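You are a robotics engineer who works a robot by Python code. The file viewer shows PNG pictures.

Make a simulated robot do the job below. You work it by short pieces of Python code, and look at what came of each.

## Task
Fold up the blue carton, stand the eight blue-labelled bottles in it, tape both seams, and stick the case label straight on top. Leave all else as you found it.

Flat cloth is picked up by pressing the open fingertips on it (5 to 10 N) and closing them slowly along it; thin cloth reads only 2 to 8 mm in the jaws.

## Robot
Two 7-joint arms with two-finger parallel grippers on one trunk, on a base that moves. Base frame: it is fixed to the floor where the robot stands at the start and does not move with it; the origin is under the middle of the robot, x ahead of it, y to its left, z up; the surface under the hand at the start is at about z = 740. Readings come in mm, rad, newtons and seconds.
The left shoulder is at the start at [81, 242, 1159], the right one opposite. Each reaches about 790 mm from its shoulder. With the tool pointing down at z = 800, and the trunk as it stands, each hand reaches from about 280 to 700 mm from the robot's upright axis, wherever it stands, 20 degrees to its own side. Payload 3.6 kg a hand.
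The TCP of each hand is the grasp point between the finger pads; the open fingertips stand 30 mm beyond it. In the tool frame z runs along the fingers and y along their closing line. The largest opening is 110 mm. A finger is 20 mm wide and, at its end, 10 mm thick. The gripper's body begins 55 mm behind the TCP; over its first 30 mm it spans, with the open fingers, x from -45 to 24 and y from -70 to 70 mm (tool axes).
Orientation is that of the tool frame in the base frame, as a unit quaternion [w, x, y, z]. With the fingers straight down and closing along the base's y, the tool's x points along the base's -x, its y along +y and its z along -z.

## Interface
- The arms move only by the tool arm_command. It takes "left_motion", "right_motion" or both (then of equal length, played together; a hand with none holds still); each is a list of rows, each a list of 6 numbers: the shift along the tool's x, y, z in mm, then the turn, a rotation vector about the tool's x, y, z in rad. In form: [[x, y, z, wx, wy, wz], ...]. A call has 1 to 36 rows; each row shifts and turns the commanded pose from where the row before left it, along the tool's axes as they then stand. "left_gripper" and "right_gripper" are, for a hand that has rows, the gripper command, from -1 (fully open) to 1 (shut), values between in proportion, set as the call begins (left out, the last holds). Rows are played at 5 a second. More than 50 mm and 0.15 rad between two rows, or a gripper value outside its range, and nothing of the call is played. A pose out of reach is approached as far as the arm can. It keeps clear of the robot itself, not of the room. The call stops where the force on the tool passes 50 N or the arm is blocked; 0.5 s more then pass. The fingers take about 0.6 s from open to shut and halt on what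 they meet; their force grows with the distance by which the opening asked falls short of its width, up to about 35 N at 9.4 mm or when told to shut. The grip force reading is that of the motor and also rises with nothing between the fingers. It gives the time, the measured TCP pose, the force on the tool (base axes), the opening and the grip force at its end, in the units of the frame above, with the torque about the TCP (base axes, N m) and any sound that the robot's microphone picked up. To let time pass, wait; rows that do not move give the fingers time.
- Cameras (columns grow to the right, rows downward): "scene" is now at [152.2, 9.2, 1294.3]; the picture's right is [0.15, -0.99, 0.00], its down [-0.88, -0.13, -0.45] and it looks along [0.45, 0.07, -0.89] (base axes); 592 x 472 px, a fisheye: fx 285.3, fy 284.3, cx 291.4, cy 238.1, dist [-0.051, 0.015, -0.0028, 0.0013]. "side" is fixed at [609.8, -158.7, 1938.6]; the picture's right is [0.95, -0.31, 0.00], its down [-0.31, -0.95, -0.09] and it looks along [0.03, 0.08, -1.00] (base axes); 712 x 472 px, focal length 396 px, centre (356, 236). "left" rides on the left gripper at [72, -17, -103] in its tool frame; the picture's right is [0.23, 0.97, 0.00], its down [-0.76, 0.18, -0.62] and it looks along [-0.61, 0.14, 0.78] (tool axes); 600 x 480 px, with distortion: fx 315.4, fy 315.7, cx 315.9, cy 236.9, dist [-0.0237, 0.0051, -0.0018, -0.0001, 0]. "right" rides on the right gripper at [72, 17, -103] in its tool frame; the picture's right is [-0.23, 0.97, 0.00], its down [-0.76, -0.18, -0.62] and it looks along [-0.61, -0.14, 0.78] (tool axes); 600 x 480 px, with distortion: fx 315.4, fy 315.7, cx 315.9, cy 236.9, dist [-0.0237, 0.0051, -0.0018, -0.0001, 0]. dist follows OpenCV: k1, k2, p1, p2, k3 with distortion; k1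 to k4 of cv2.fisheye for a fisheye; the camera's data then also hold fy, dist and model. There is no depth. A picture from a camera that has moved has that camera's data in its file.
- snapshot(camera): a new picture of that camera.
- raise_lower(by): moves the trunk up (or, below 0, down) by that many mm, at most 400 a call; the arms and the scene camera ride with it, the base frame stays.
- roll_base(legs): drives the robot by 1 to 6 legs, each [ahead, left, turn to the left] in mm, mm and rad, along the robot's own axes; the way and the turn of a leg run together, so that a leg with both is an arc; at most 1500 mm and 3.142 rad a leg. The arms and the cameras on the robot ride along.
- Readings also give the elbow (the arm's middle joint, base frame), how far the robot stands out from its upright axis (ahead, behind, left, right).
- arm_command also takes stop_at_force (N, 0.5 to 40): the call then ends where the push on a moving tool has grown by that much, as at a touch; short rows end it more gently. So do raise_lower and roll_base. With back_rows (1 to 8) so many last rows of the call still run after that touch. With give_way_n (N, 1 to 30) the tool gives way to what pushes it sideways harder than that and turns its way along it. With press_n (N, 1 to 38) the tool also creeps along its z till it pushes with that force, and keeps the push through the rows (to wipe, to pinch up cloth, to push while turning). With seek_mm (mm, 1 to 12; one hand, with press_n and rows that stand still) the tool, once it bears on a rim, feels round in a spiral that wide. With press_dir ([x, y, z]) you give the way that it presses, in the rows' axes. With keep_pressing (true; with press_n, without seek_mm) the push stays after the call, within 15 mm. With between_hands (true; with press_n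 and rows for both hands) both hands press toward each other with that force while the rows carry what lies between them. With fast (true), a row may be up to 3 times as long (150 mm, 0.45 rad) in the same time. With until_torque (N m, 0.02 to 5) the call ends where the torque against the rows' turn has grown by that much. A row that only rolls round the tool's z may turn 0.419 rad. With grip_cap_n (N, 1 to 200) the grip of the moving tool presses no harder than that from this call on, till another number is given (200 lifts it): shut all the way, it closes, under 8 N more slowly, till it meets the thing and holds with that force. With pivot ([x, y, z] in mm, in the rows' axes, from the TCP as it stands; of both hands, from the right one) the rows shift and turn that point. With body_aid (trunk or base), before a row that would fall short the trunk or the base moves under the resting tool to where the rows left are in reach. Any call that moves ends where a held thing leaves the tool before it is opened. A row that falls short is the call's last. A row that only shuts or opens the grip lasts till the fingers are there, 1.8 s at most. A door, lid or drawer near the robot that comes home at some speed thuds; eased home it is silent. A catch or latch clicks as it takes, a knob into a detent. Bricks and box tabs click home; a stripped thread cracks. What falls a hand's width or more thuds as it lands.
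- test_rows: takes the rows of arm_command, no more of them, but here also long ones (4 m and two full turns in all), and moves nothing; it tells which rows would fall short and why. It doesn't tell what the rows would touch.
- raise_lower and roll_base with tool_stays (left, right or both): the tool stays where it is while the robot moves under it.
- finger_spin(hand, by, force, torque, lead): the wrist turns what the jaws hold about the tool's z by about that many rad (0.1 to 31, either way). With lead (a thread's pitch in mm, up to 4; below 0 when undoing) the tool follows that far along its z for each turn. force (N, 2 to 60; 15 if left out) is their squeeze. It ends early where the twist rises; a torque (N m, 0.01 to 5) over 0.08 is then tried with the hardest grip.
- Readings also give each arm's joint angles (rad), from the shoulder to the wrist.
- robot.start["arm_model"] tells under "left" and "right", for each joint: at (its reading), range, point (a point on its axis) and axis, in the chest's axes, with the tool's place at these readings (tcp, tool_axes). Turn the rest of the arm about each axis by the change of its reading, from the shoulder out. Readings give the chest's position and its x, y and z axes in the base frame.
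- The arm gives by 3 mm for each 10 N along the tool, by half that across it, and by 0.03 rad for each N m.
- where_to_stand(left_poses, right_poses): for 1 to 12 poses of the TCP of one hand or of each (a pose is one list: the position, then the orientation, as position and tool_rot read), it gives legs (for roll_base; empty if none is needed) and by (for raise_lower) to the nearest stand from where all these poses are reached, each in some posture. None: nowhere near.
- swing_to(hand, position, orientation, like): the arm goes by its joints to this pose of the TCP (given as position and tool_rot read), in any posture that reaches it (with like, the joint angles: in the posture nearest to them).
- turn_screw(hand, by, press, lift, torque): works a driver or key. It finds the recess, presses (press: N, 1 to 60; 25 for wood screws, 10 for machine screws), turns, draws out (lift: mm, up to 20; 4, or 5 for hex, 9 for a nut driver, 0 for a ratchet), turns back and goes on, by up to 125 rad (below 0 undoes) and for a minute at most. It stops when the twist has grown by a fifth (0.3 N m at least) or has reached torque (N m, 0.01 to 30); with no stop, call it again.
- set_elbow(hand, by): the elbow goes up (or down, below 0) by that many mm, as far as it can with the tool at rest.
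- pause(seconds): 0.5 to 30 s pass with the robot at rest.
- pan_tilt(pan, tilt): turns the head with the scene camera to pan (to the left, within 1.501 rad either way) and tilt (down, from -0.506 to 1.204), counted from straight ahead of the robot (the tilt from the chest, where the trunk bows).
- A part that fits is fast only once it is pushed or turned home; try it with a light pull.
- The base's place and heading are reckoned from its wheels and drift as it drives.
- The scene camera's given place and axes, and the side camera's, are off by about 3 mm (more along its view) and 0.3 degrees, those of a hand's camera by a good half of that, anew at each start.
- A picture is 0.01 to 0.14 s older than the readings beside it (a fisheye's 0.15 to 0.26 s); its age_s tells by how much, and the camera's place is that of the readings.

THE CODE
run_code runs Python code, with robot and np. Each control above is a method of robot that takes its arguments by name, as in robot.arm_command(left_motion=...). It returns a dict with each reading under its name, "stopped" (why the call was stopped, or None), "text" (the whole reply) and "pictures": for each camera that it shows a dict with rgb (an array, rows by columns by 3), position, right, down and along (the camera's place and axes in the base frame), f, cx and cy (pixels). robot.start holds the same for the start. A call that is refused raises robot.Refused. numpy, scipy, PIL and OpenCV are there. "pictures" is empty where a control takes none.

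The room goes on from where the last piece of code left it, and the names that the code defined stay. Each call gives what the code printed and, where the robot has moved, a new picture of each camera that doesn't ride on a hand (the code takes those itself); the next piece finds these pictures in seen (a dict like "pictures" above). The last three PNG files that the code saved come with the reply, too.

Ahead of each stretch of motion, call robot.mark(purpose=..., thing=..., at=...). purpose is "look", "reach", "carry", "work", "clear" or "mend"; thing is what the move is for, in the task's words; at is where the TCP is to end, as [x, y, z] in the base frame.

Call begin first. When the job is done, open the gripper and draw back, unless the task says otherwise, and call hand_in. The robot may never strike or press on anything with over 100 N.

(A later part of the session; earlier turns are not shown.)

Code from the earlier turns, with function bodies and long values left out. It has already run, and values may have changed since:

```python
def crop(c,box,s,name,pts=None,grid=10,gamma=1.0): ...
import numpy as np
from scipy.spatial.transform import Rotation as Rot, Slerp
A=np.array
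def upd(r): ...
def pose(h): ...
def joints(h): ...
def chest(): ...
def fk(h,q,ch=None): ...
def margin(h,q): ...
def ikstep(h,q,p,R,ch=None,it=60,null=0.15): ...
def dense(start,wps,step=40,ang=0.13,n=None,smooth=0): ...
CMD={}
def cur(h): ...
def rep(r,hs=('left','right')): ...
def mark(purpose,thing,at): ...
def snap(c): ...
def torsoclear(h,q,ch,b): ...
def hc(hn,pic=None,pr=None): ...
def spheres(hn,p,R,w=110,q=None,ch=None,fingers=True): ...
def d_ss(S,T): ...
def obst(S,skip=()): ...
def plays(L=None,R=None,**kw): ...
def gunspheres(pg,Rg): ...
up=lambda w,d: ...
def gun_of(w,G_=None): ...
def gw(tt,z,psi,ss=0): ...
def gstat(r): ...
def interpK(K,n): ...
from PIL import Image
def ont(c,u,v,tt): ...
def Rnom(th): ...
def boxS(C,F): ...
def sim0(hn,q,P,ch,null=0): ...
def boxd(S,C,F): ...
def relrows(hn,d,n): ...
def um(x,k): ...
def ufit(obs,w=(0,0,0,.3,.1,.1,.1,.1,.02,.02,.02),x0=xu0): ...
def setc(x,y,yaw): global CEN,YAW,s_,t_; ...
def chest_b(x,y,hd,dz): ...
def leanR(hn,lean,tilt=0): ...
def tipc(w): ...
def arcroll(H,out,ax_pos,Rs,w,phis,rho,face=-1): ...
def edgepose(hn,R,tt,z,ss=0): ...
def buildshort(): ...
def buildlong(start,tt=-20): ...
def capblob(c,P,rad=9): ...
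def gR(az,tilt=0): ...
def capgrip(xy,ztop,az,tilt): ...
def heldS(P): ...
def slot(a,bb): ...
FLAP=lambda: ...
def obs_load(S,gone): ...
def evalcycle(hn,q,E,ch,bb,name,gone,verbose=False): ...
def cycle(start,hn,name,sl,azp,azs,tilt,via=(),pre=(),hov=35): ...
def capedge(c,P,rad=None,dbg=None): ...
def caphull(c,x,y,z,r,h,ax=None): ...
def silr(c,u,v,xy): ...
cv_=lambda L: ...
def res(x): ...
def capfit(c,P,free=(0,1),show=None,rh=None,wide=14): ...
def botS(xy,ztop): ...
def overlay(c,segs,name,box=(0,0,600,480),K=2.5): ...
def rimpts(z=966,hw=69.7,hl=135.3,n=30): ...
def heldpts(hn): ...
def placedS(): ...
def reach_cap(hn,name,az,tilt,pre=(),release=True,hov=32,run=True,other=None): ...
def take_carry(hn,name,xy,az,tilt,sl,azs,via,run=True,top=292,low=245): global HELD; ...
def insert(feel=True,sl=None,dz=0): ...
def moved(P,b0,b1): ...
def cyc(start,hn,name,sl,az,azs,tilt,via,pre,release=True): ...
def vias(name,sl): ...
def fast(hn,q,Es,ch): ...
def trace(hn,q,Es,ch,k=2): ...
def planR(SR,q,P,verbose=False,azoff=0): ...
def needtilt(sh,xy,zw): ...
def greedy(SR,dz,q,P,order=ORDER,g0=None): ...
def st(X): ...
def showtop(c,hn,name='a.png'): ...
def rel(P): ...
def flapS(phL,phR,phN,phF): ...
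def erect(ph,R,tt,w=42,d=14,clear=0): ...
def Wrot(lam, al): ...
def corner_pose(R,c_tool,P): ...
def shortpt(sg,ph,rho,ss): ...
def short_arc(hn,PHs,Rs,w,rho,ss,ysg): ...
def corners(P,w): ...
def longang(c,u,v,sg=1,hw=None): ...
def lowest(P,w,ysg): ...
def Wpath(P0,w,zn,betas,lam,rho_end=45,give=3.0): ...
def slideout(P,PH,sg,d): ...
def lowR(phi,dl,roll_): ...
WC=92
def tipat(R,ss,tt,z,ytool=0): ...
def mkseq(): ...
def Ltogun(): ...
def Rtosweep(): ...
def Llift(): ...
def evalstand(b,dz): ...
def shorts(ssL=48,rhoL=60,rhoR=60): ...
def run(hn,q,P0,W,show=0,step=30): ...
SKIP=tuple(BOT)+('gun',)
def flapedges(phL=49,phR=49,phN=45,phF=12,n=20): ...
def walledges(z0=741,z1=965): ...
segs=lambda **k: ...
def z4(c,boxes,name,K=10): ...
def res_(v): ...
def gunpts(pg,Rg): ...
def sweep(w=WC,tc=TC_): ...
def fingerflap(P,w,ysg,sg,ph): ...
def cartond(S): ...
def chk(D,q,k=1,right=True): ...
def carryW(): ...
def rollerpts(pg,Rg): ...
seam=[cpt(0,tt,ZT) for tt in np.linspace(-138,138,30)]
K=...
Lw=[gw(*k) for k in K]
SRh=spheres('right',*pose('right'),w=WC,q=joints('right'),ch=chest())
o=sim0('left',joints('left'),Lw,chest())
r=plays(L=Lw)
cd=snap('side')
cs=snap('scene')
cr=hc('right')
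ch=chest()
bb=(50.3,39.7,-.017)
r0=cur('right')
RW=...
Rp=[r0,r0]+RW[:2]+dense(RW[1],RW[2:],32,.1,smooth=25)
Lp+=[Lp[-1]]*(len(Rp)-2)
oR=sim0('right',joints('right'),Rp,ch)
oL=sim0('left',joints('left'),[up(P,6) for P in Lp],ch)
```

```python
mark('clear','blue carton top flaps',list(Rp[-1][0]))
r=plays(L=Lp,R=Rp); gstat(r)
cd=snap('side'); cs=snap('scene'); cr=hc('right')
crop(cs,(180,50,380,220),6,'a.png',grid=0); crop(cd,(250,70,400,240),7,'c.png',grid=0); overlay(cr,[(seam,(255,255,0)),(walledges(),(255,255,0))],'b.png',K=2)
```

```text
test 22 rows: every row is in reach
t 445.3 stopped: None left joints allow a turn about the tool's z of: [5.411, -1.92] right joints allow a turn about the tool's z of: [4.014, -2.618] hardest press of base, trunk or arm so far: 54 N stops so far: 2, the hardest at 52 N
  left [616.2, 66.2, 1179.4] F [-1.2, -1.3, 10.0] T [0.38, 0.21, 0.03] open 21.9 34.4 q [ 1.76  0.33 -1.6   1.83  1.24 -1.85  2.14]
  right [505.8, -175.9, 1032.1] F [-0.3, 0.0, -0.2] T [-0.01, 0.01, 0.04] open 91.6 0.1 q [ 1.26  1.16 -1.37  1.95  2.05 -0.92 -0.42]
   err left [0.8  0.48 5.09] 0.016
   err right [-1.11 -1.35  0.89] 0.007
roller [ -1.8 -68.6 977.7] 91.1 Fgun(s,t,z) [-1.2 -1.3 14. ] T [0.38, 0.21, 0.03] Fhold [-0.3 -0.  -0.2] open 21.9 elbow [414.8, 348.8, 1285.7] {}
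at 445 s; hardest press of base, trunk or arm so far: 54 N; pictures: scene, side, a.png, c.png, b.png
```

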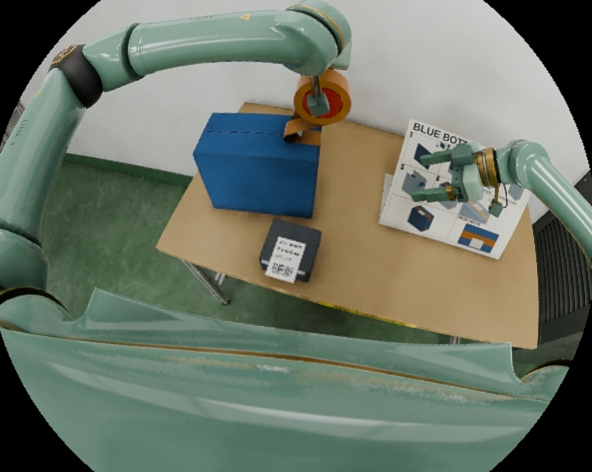

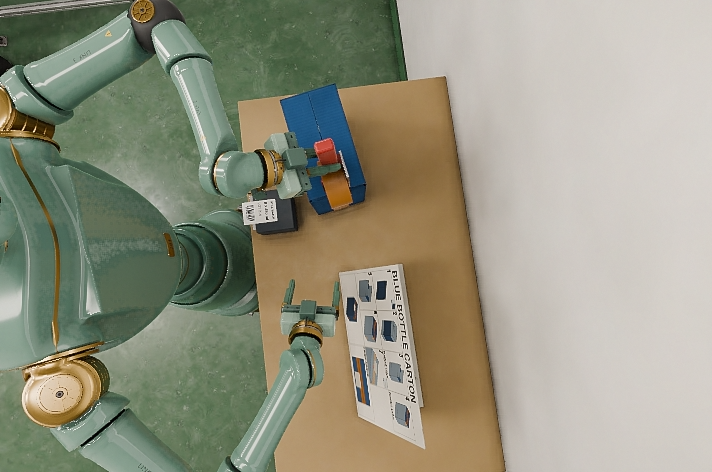

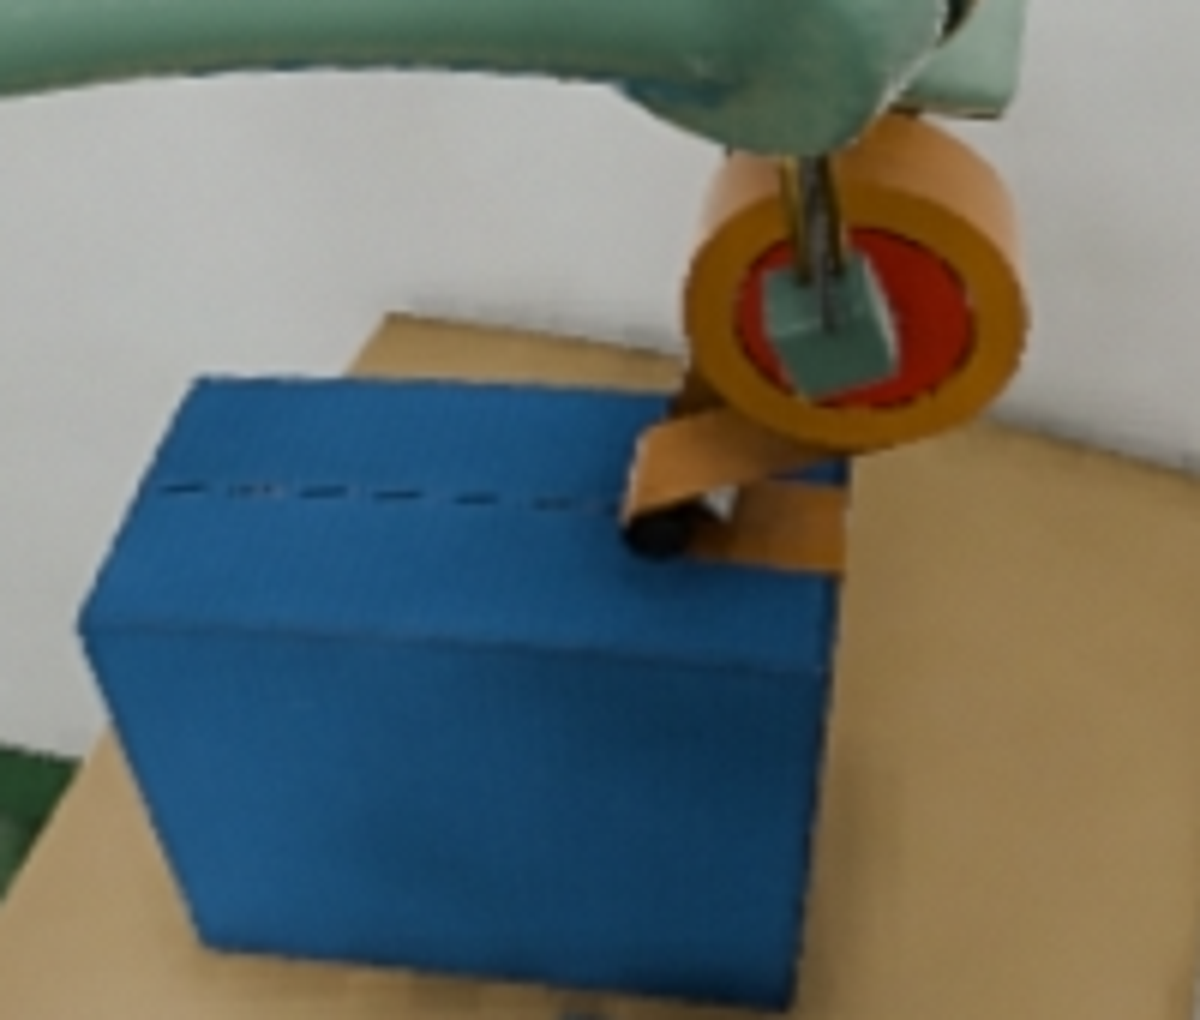

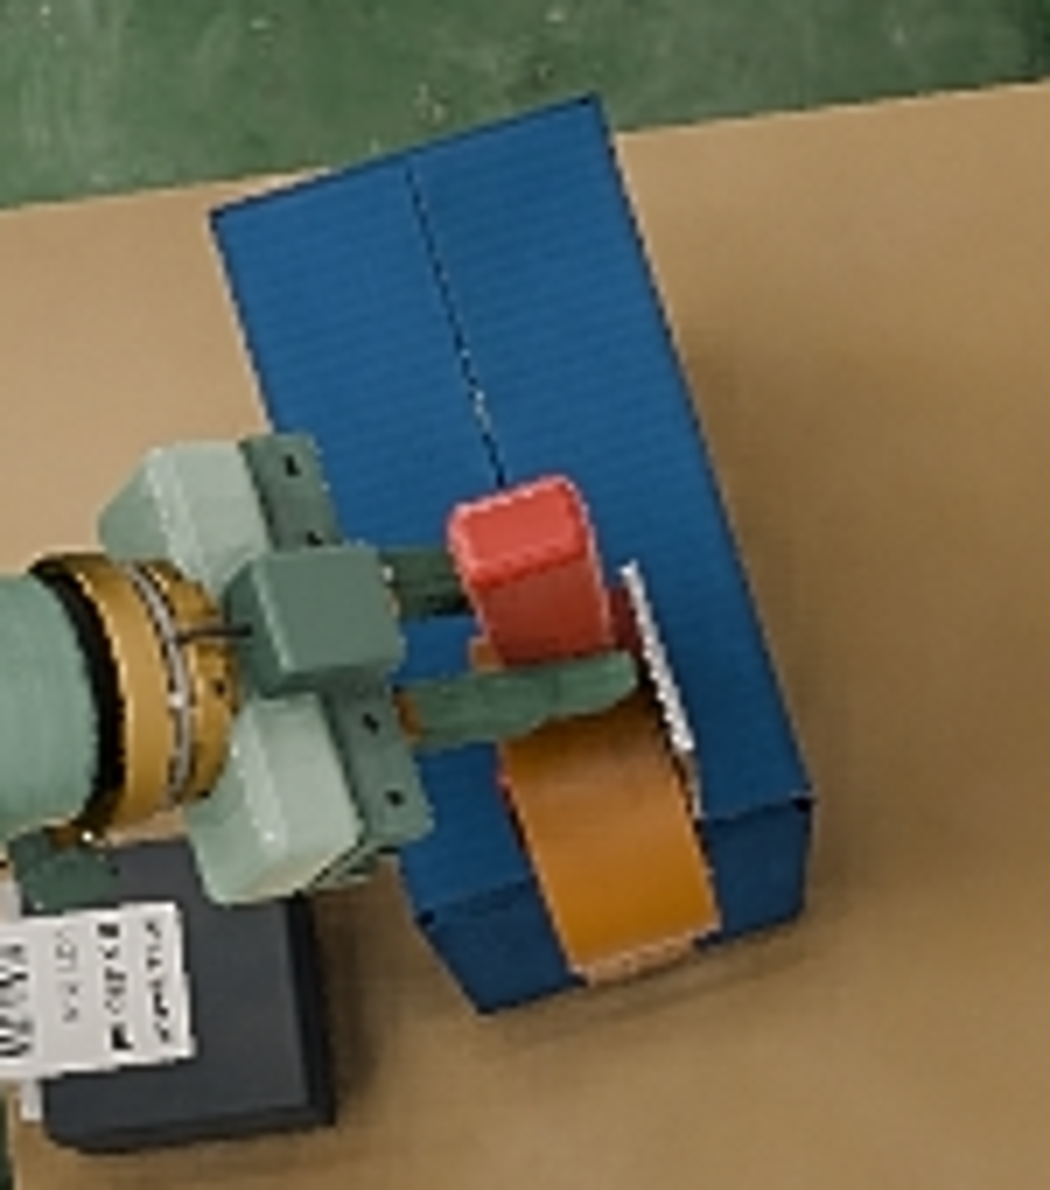

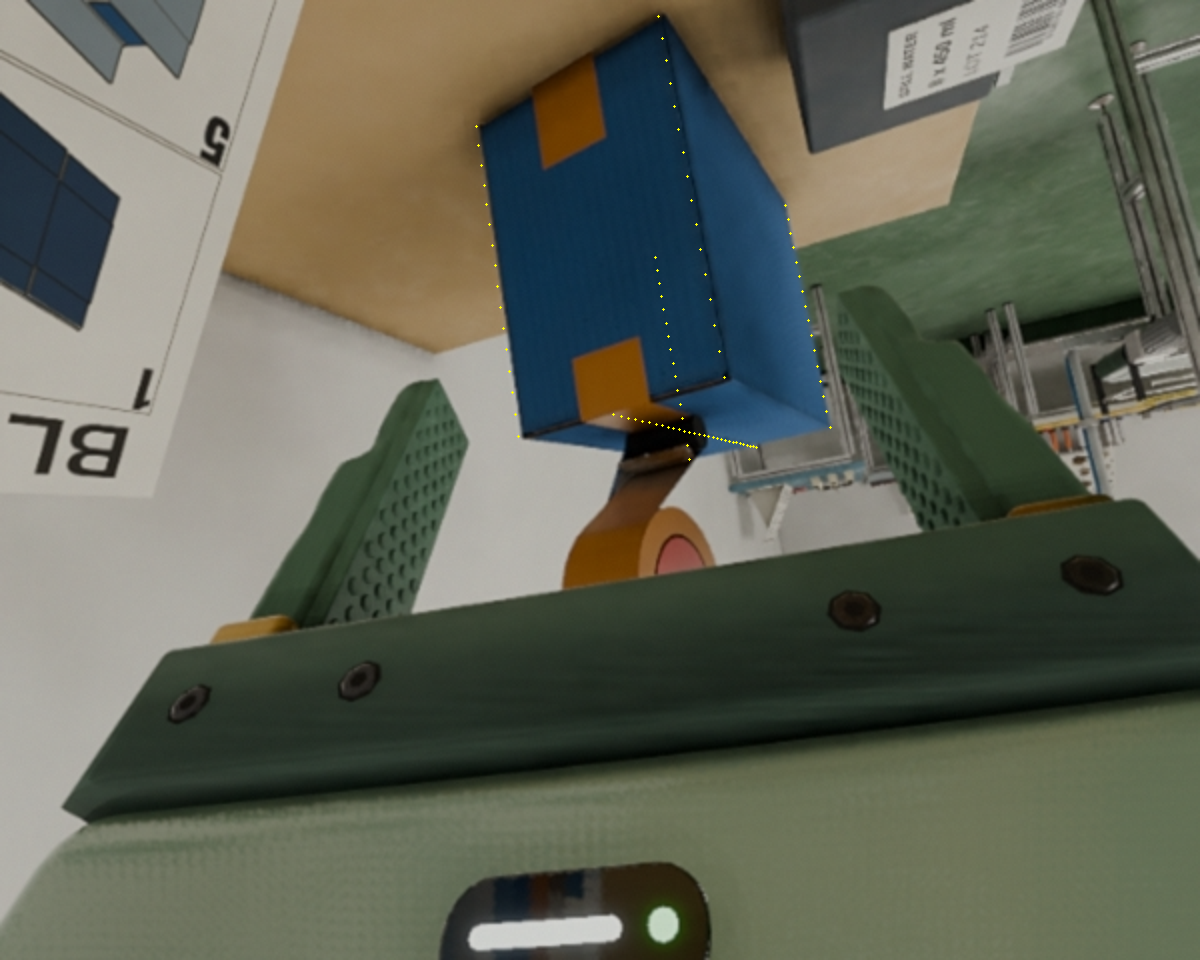

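```python
print([ont(cr,u/2-.25,v/2-.25,-138.5).round(1) for u,v in((572,360),(640,336),(581,420),(651,400))])
ch=chest()
def jac(hn,q,ch):
    p,R,pts,_=fk(hn,q,ch); J=np.zeros((6,7)); Je=np.zeros((3,7))
    for i in range(7):
        d=q.copy(); d[i]+=1e-5; p2,R2,pt2,_=fk(hn,d,ch); J[:3,i]=(p2-p)/1e-5/300; J[3:,i]=Rot.from_matrix(R2@R.T).as_rotvec()/1e-5; Je[:,i]=(pt2[3]-pts[3])/1e-5
    return J,Je
def elbowmove(hn,q,by,ch):
    q=A(q,float); p,R,pts,_=fk(hn,q,ch); z0=pts[3][2]
    for i in range(400):
        J,Je=jac(hn,q,ch); n=np.linalg.svd(J)[2][-1]; n=n*np.sign(Je[2]@n)*np.sign(by); q=ikstep(hn,q+n*.02,p,R,ch,null=0)[0]
        if abs(fk(hn,q,ch)[2][3][2]-z0)>=abs(by): break
    return q
TK=[(-72,978,90),(60,979,82),(122,979,72),(150,978,46),(150,960,38),(150,938,38),(156,913,52),(151.5,889,47.5)]
D2=[gw(*k) for k in interpK(TK,(20,6))]
for by in(0,-60,-120,-180,-240):
    q=elbowmove('left',joints('left'),by,ch) if by else joints('left'); o=sim0('left',q,D2,ch); Q=A([x[0] for x in o])
    print(by,q.round(2),fk('left',q,ch)[2][3].round(),'min|q6|',np.abs(Q[:,5]).min().round(2),'dq',np.abs(np.diff(Q,axis=0)).max().round(2),'marg',min(np.min(margin('left',x)) for x in Q).round(2),'tor',round(min(torsoclear('left',x,ch,bb) for x in Q)),Q[-1].round(2))
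```

```text
[array([  22.4, -138.5,  927.6]), array([ -26.7, -138.5,  927.3]), array([  22.4, -138.5,  966.3]), array([ -27. , -138.5,  966.4])]
0 [ 1.76  0.33 -1.6   1.83  1.24 -1.86  2.14] [ 413.  348. 1285.] min|q6| 0.08 dq 0.61 marg 0.21 tor 193 [ 1.54  1.39 -1.81  1.73  1.88 -0.08  0.47]
-60 [ 1.54  0.31 -1.35  1.83  1.17 -2.03  2.04] [ 414.  342. 1224.] min|q6| 0.16 dq 0.5 marg 0.41 tor 182 [ 1.17  1.39 -1.38  1.73  1.71 -0.16  0.62]
-120 [ 1.31  0.23 -1.09  1.83  1.05 -2.18  1.89] [ 405.  321. 1163.] min|q6| 0.33 dq 0.31 marg 0.42 tor 158 [ 0.61  1.32 -0.71  1.73  1.62 -0.33  0.68]
-180 [ 1.09  0.08 -0.83  1.83  0.84 -2.25  1.65] [ 382.  278. 1104.] min|q6| 1.15 dq 0.11 marg 0.42 tor 142 [ 0.31  0.68  0.2   1.73  1.48 -1.15  0.66]
-240 [ 0.78 -0.36 -0.41  1.83  0.21 -2.04  0.95] [ 309.  154. 1051.] min|q6| 2.06 dq 0.12 marg 0.06 tor 40 [ 0.8  -0.08  0.95  1.73  1.23 -2.13  0.43]
at 445 s; hardest press of base, trunk or arm so far: 54 N; pictures: none, as the robot has not moved
```

```python
K=interpK([(-72,972,90.3),(-50,973,89),(60,973,82),(122,973.5,73)],(14,4))
Lw=[gw(*k,np.interp(k[0],[-72,122],[-3,-1])) for k in K]; Lw+=[Lw[-1]]*2
mark('work','tape on top seam',list(Lw[-1][0]))
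r=plays(L=Lw); gstat(r)
cd=snap('side'); cs=snap('scene'); cr=hc('right')
crop(cs,(150,50,350,220),6,'a.png',grid=0); crop(cd,(250,40,400,240),6,'c.png',grid=0)
TK=[(122,979,73),(150,978,46),(150,960,38),(150,938,38),(156,913,52),(151.5,889,47.5)]
D2=[gw(*k) for k in interpK(TK,(20,6))]; ch=chest()
for by in(0,-100,-150,-200,-240):
    q=elbowmove('left',joints('left'),by,ch) if by else joints('left'); o=sim0('left',q,D2,ch); Q=A([x[0] for x in o])
    print(by,q.round(2),fk('left',q,ch)[2][3].round(),'min|q6|',np.abs(Q[:,5]).min().round(2),'dq',np.abs(np.diff(Q,axis=0)).max().round(2),'marg',min(np.min(margin('left',x)) for x in Q).round(2),'tor',round(min(torsoclear('left',x,ch,bb) for x in Q)),Q[-1].round(2))
```

```text
test 16 rows: every row is in reach
t 448.7 stopped: None left_mean force: [-0.25, -0.02, 5.45] right_mean force: [-0.11, -0.07, -0.16] left joints allow a turn about the tool's z of: [4.887, -1.396] heard: rip, rip, rip hardest press of base, trunk or arm so far: 54 N stops so far: 2, the hardest at 52 N
  left [619.6, 321.3, 1180.5] F [-0.4, -0.5, 6.0] T [-0.12, 0.11, -0.03] open 21.9 34.8 q [ 1.6   1.19 -1.43  2.06  1.11 -1.09  1.6 ]
   err left [ 1.94 -0.28  2.68] 0.006
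roller [  1.2 121.6 976.2] 73.0 Fgun(s,t,z) [-0.2 -0.   9.5] T [-0.12, 0.11, -0.03] Fhold [-0.1 -0.1 -0.2] open 21.9 elbow [256.1, 554.9, 1256.8] {'heard': 'rip, rip, rip'}
0 [ 1.6   1.19 -1.43  2.06  1.11 -1.09  1.6 ] [ 255.  558. 1255.] min|q6| 0.07 dq 0.62 marg 0.24 tor 248 [ 1.52  1.38 -1.79  1.73  1.86 -0.07  0.48]
-100 [ 0.93  0.99 -0.58  2.07  1.17 -1.43  1.4 ] [ 266.  530. 1154.] min|q6| 0.47 dq 0.23 marg 0.49 tor 236 [ 0.42  1.21 -0.43  1.73  1.58 -0.47  0.69]
-150 [ 0.78  0.79 -0.32  2.07  1.18 -1.62  1.3 ] [ 276.  494. 1104.] min|q6| 1.02 dq 0.12 marg 0.49 tor 233 [ 0.29  0.78  0.11  1.73  1.5  -1.02  0.67]
-200 [ 0.71  0.51 -0.08  2.07  1.16 -1.87  1.16] [ 292.  428. 1053.] min|q6| 1.45 dq 0.1 marg 0.49 tor 193 [ 0.4   0.42  0.39  1.73  1.43 -1.45  0.61]
-240 [ 0.73  0.12  0.18  2.07  1.05 -2.13  0.92] [ 315.  320. 1029.] min|q6| 1.85 dq 0.09 marg 0.49 tor 141 [ 0.59  0.11  0.68  1.73  1.33 -1.85  0.53]
at 449 s; hardest press of base, trunk or arm so far: 54 N; pictures: scene, side, a.png, c.png
```

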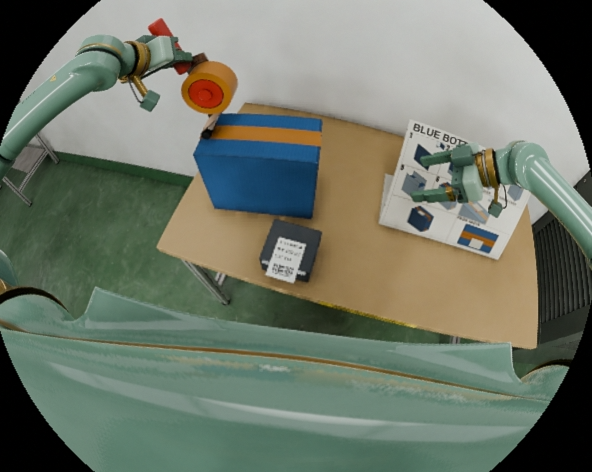

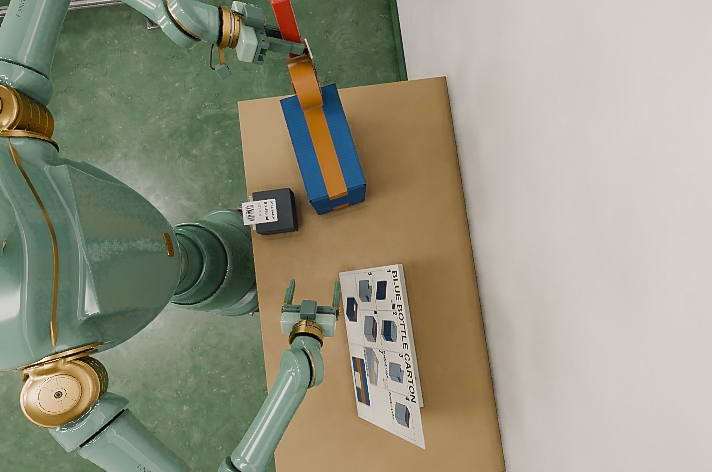

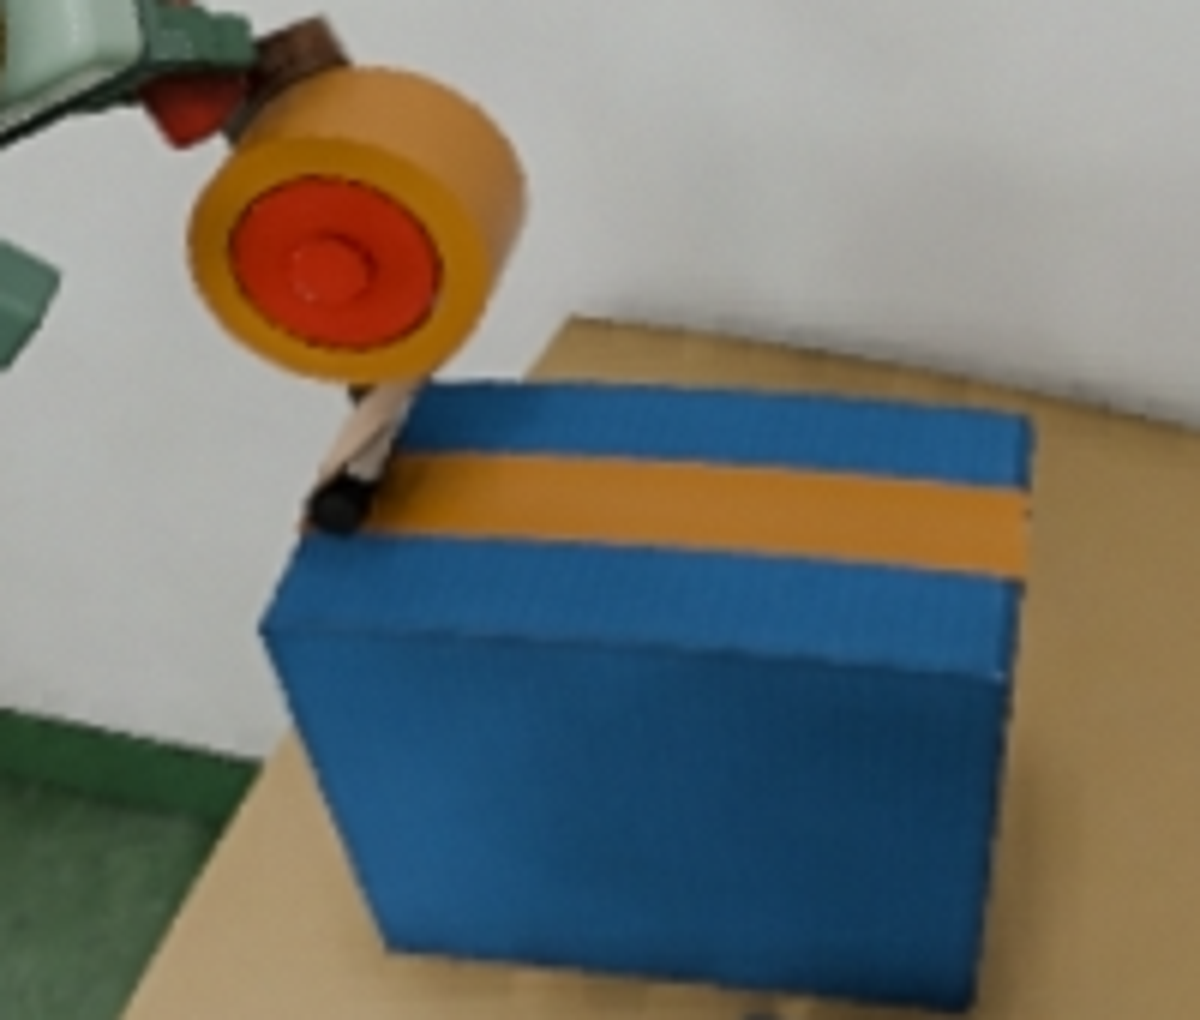

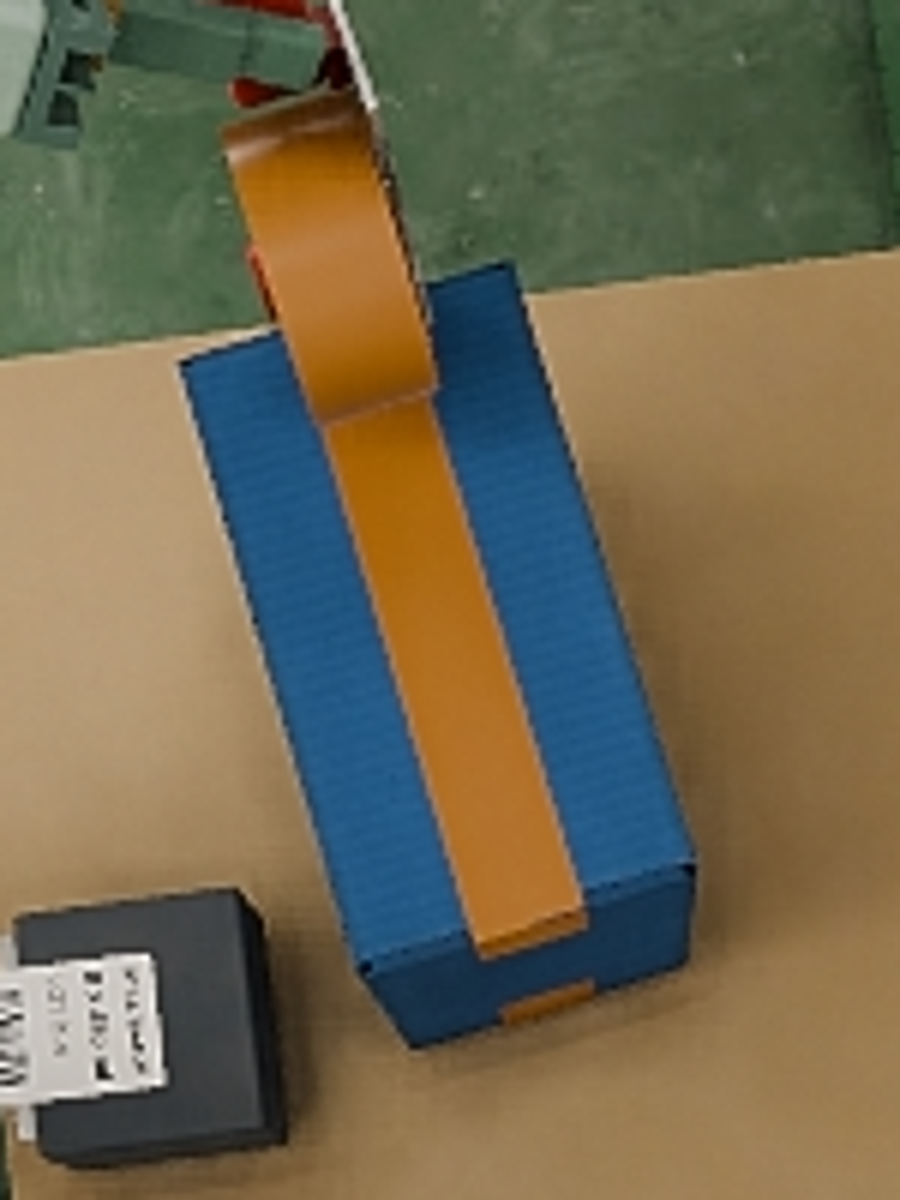

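```python
mark('work','tape on top seam',list(pose('left')[0]))
c_before=cur('left')
r=robot.set_elbow(hand='left',by=-160); upd(r); rep(r,('left',)); gstat(r); print(c_before[0],pose('left')[0],CMD.keys())
```

```text
t 450.4 stopped: None hardest press of base, trunk or arm so far: 54 N stops so far: 2, the hardest at 52 N
  left [619.1, 323.2, 1180.7] F [-1.1, 0.6, 5.7] T [-0.03, 0.24, 0.0] open 21.9 35.2 q [ 0.79  0.79 -0.32  2.07  1.19 -1.64  1.3 ]
roller [  0.1 124.6 976.2] 73.3 Fgun(s,t,z) [-1.1  0.6  9.8] T [-0.03, 0.24, 0.0] Fhold [ 0.5 -0.3  1.1] open 21.9 elbow [277.0, 494.8, 1103.8] {}
[ 617.66  321.58 1177.82] [ 619.1  323.2 1180.7] dict_keys(['right', 'left'])
at 450 s; hardest press of base, trunk or arm so far: 54 N; pictures: scene, side
```

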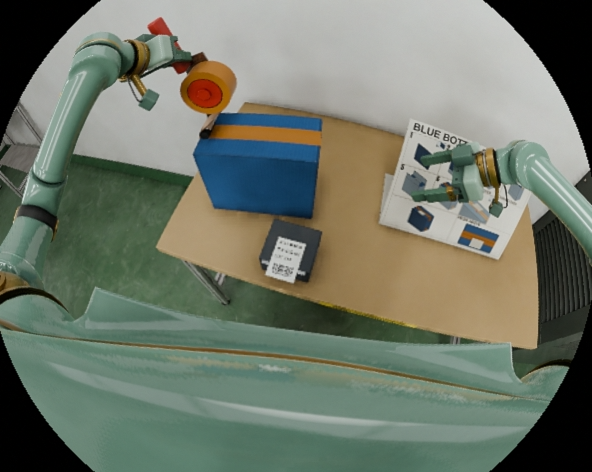

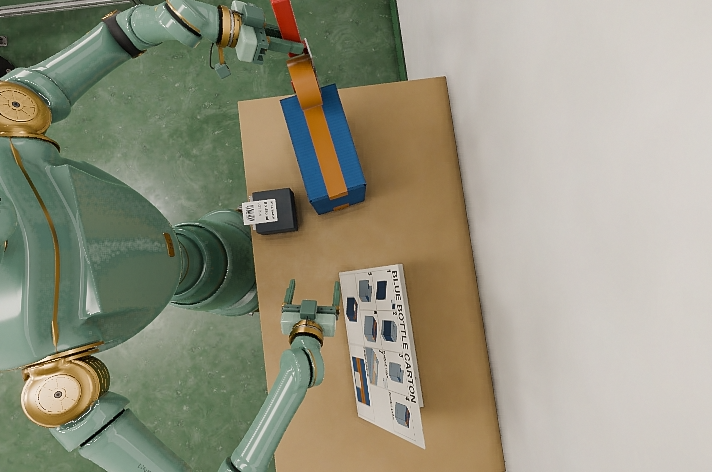

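```python
K=[(125,973.5,67),(128,973.5,60),(131,973.5,53),(135,973.5,46),(140,972,41),(145,968,37),(150,963,35),(150,958,34),(145,954,34),(142.5,949,34),(142.5,943,34),(142.5,937,34),(142.5,937,34),(142.5,937,34)]
Lw=[gw(*k,-1) for k in K]
mark('work','tape on top seam',list(Lw[-1][0]))
r=plays(L=Lw); gstat(r)
cd=snap('side'); cs=snap('scene'); cl=hc('left')
crop(cs,(100,50,300,220),6,'a.png',grid=0); crop(cd,(230,0,380,170),6,'c.png',grid=0); Image.fromarray(cl['rgb']).resize((1200,960),Image.BICUBIC).save('b.png')
```

```text
test 14 rows: every row is in reach
t 453.2 stopped: None left_mean force: [0.05, 4.96, -3.68] right_mean force: [0.25, 0.0, 0.28] left joints allow a turn about the tool's z of: [3.665, -3.142] heard: rip hardest press of base, trunk or arm so far: 54 N stops so far: 2, the hardest at 52 N
  left [619.2, 468.9, 1077.9] F [0.2, 4.7, -4.1] T [1.01, 0.08, 0.0] open 21.9 34.9 q [ 0.31  0.75  0.23  1.62  1.73 -1.1   0.63]
   err left [ 1.4   3.65 -2.6 ] 0.033
roller [  1.4 150.9 929.8] 35.8 Fgun(s,t,z) [0.  5.  0.4] T [1.01, 0.08, 0.0] Fhold [0.2 0.  0.3] open 21.9 elbow [191.8, 496.6, 1043.5] {'heard': 'rip'}
at 453 s; hardest press of base, trunk or arm so far: 54 N; pictures: scene, side, a.png, c.png, b.png
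```

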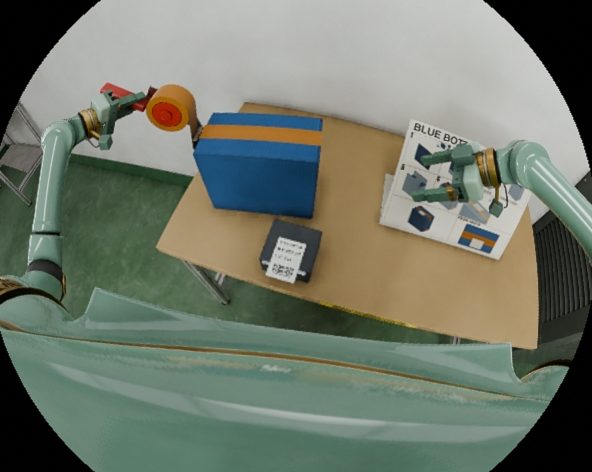

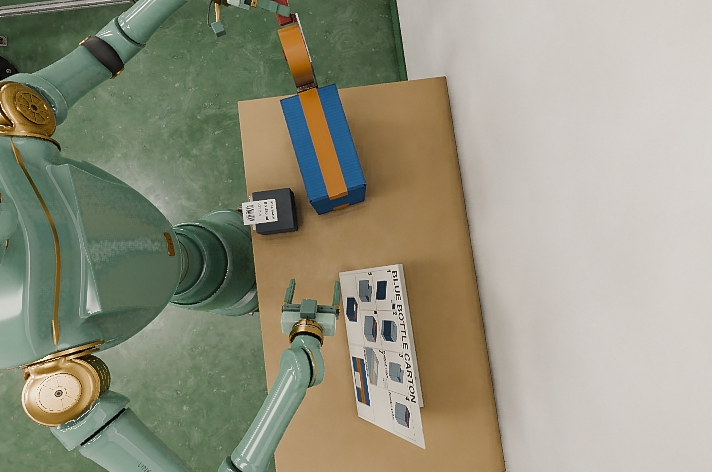

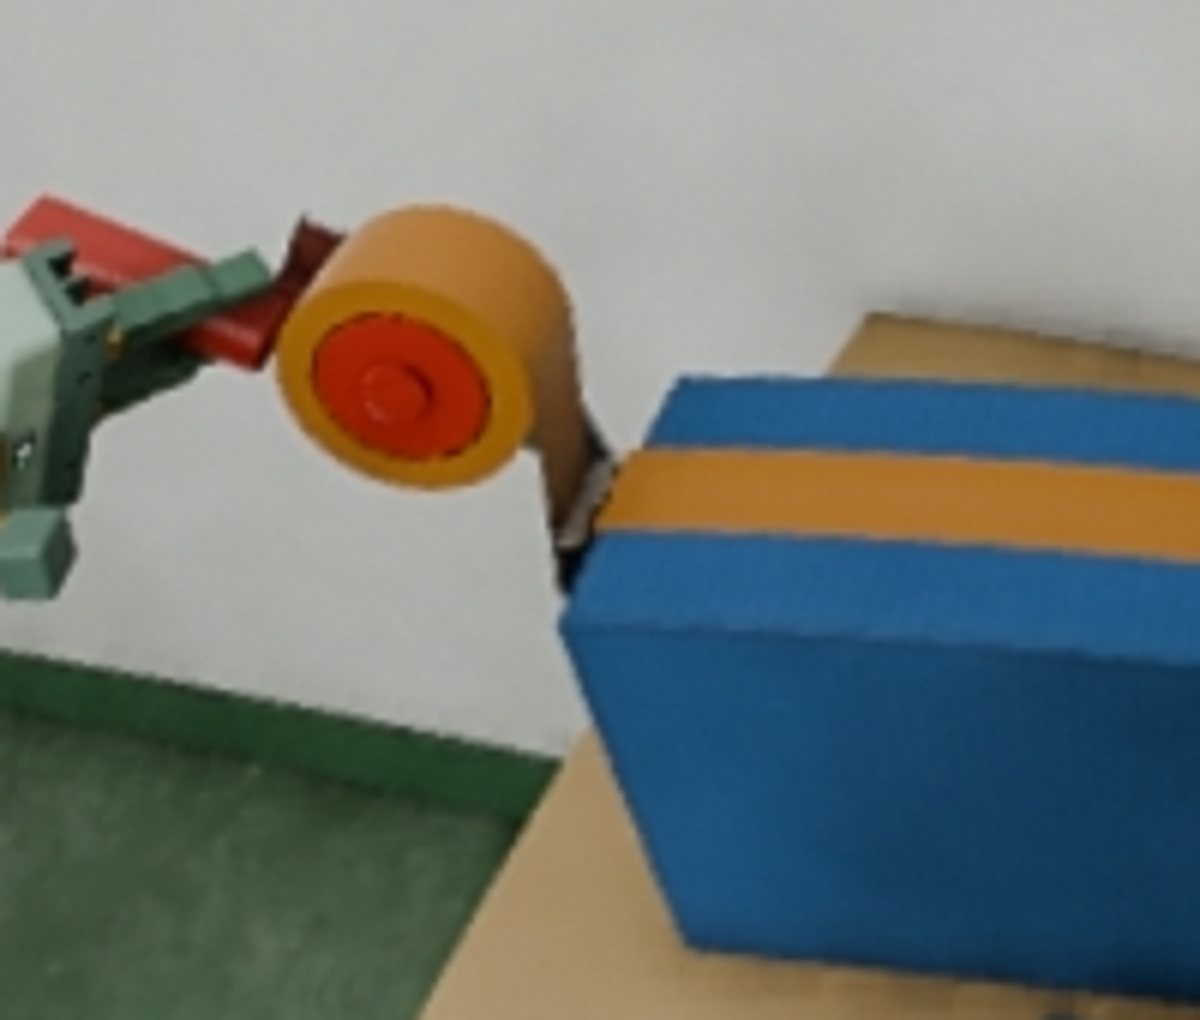

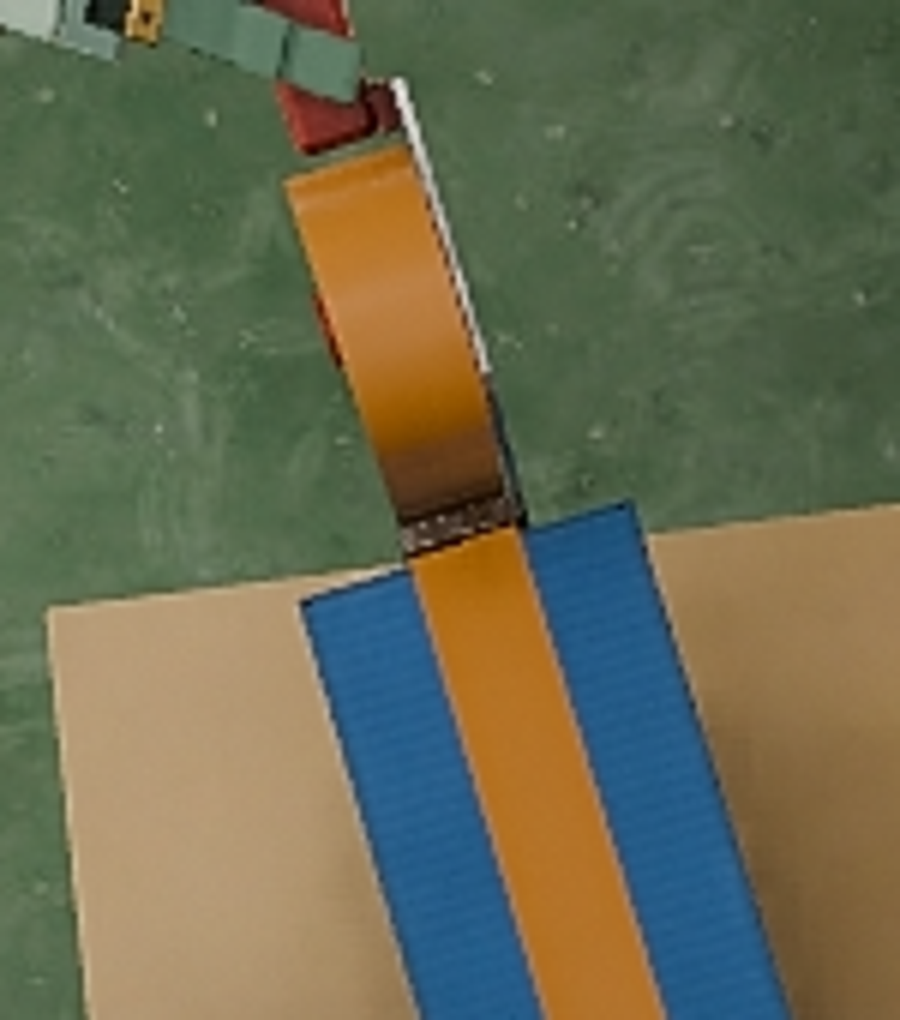

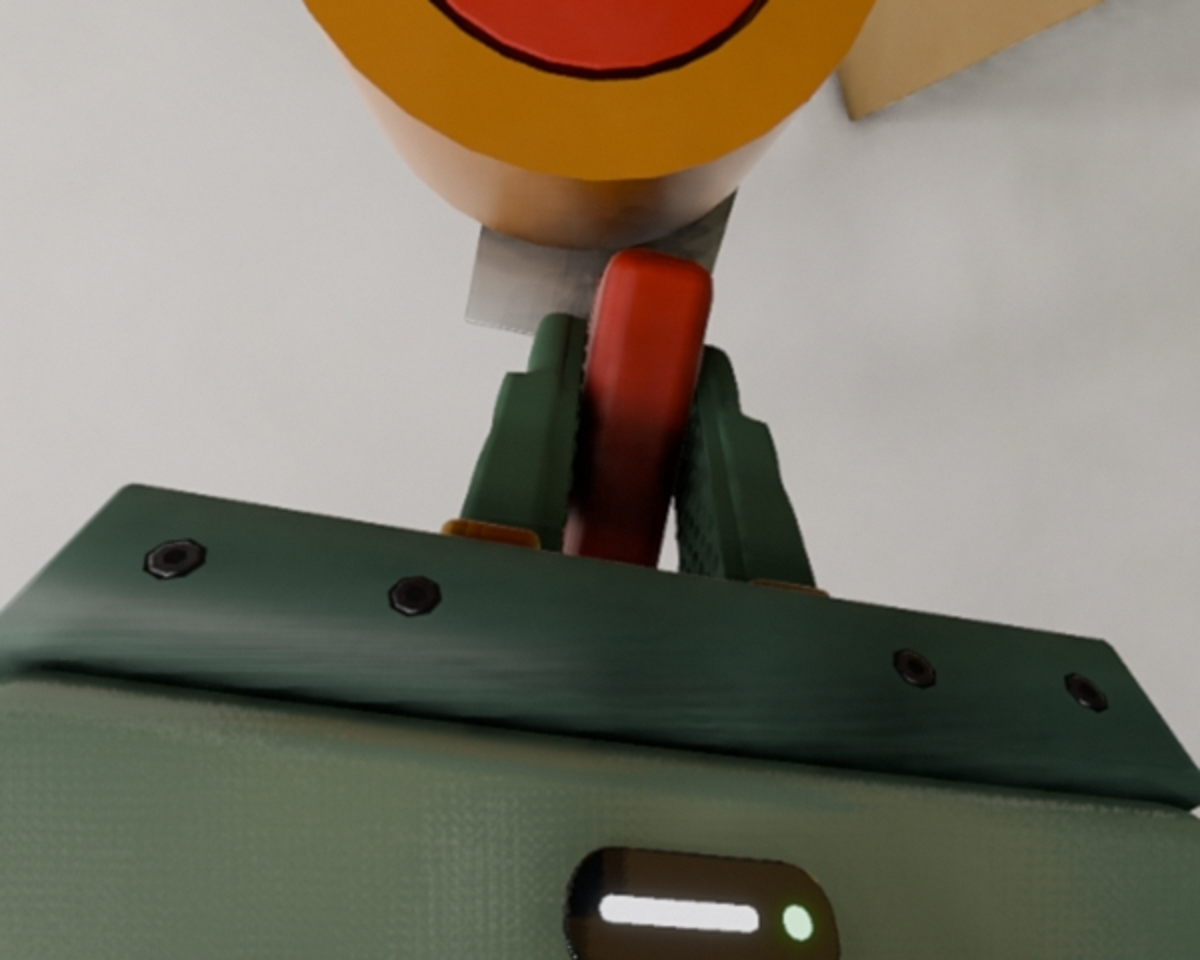

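```python
K=[(148,933,36),(153,928,40),(155,921,46),(155,912,52),(153,906,52),(151.5,901,52),(151.5,901,52),(151.5,901,52)]
Lw=[gw(*k,-1) for k in K]
mark('work','tape on top seam: cut',list(Lw[-1][0]))
r=plays(L=Lw); gstat(r)
cd=snap('side'); cs=snap('scene')
crop(cs,(120,70,260,200),8,'a.png',grid=0); crop(cd,(250,10,360,130),9,'c.png',grid=0)
```

```text
test 8 rows: every row is in reach
t 454.9 stopped: None left_mean force: [0.49, 3.81, -0.58] right_mean force: [0.08, -0.29, 0.01] left joints allow a turn about the tool's z of: [3.84, -2.269] hardest press of base, trunk or arm so far: 54 N stops so far: 2, the hardest at 52 N
  left [618.8, 427.4, 1084.5] F [0.6, 3.6, -0.2] T [0.32, 0.06, -0.04] open 21.9 35.4 q [ 0.33  0.77  0.11  1.81  1.41 -1.13  0.78]
   err left [1.04 4.71 1.46] 0.001
roller [  0.2 156.3 902.4] 52.0 Fgun(s,t,z) [0.5 3.8 3.5] T [0.32, 0.06, -0.04] Fhold [ 0.1 -0.3  0. ] open 21.9 elbow [194.8, 499.1, 1048.9] {}
at 455 s; hardest press of base, trunk or arm so far: 54 N; pictures: scene, side, a.png, c.png
```

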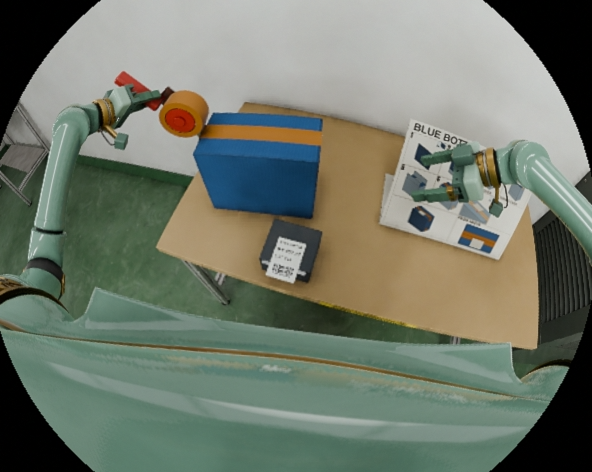

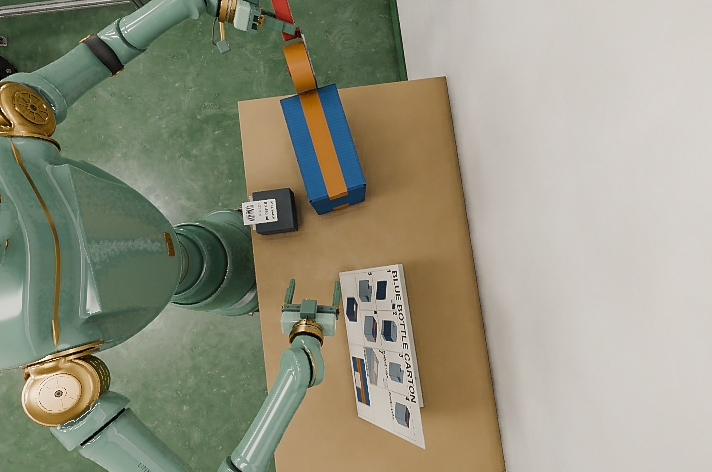

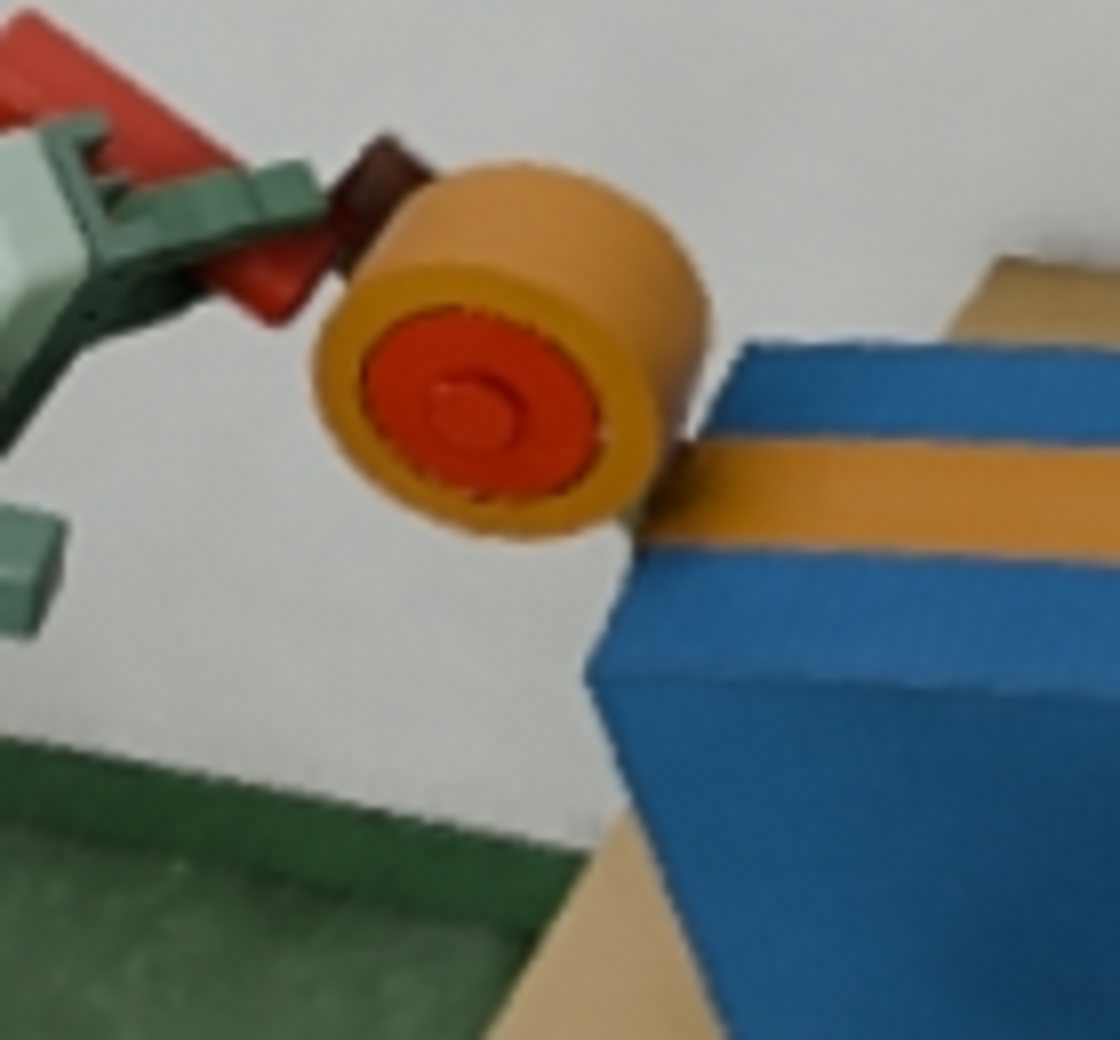

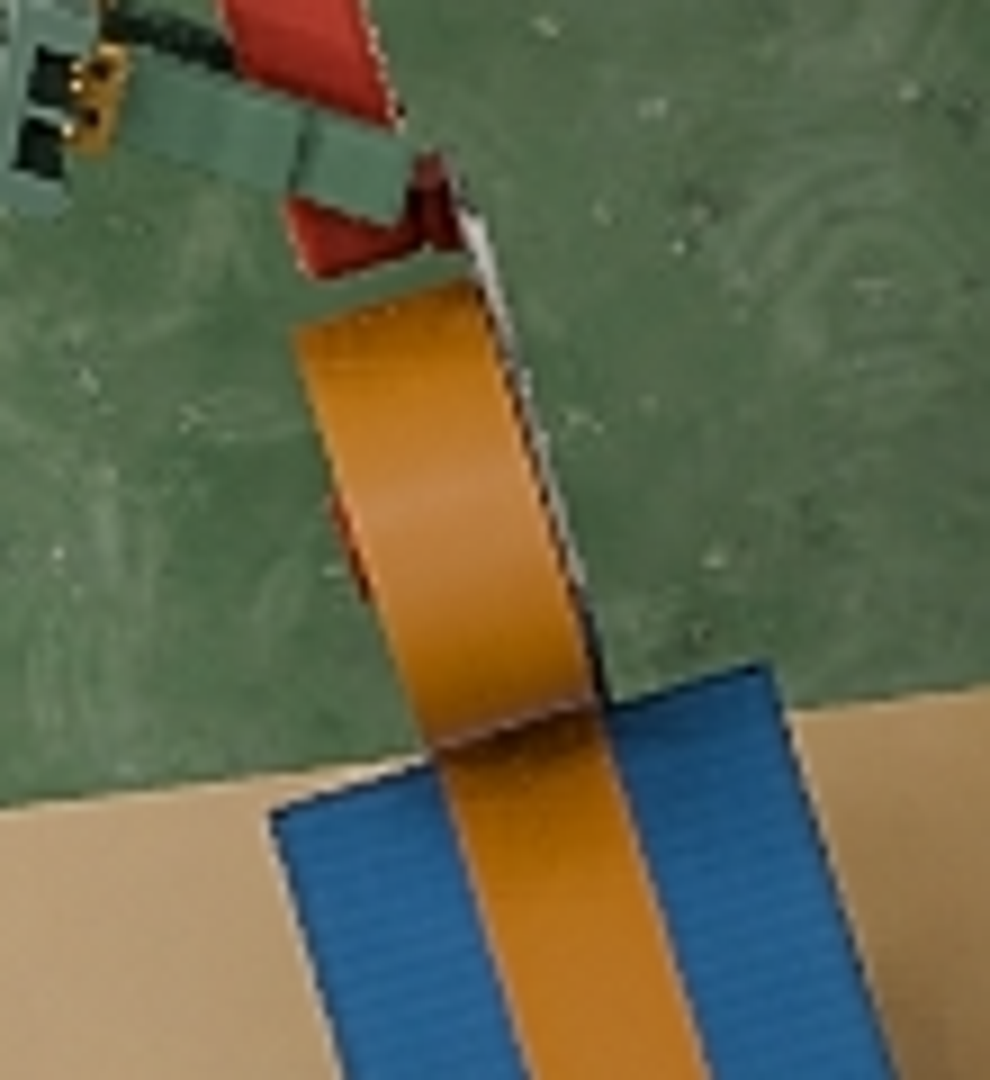

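```python
K=[(152.5,898,51.5),(152.5,894,51),(152.3,890,50),(152,887,49),(152,887,49),(152,887,49)]
Lw=[gw(*k,-1) for k in K]
mark('work','tape on top seam: cut',list(Lw[-1][0]))
r=plays(L=Lw); gstat(r)
cd=snap('side'); cs=snap('scene')
crop(cs,(120,70,260,200),8,'a.png',grid=0)
```

```text
test 6 rows: every row is in reach
t 456.2 stopped: None left_mean force: [-0.26, 6.18, 0.09] right_mean force: [0.13, -0.2, 0.04] left joints allow a turn about the tool's z of: [3.665, -2.269] hardest press of base, trunk or arm so far: 54 N stops so far: 2, the hardest at 52 N
  left [618.4, 438.5, 1065.8] F [0.1, 5.8, 0.4] T [0.36, 0.09, -0.09] open 21.9 34.8 q [ 0.3   0.75  0.14  1.75  1.47 -1.08  0.68]
   err left [0.63 5.92 2.03] 0.003
roller [ -0.6 158.3 888.8] 49.1 Fgun(s,t,z) [-0.3  6.2  4.1] T [0.36, 0.09, -0.09] Fhold [ 0.1 -0.2  0. ] open 21.9 elbow [186.6, 497.5, 1045.8] {}
at 456 s; hardest press of base, trunk or arm so far: 54 N; pictures: scene, side, a.png
```

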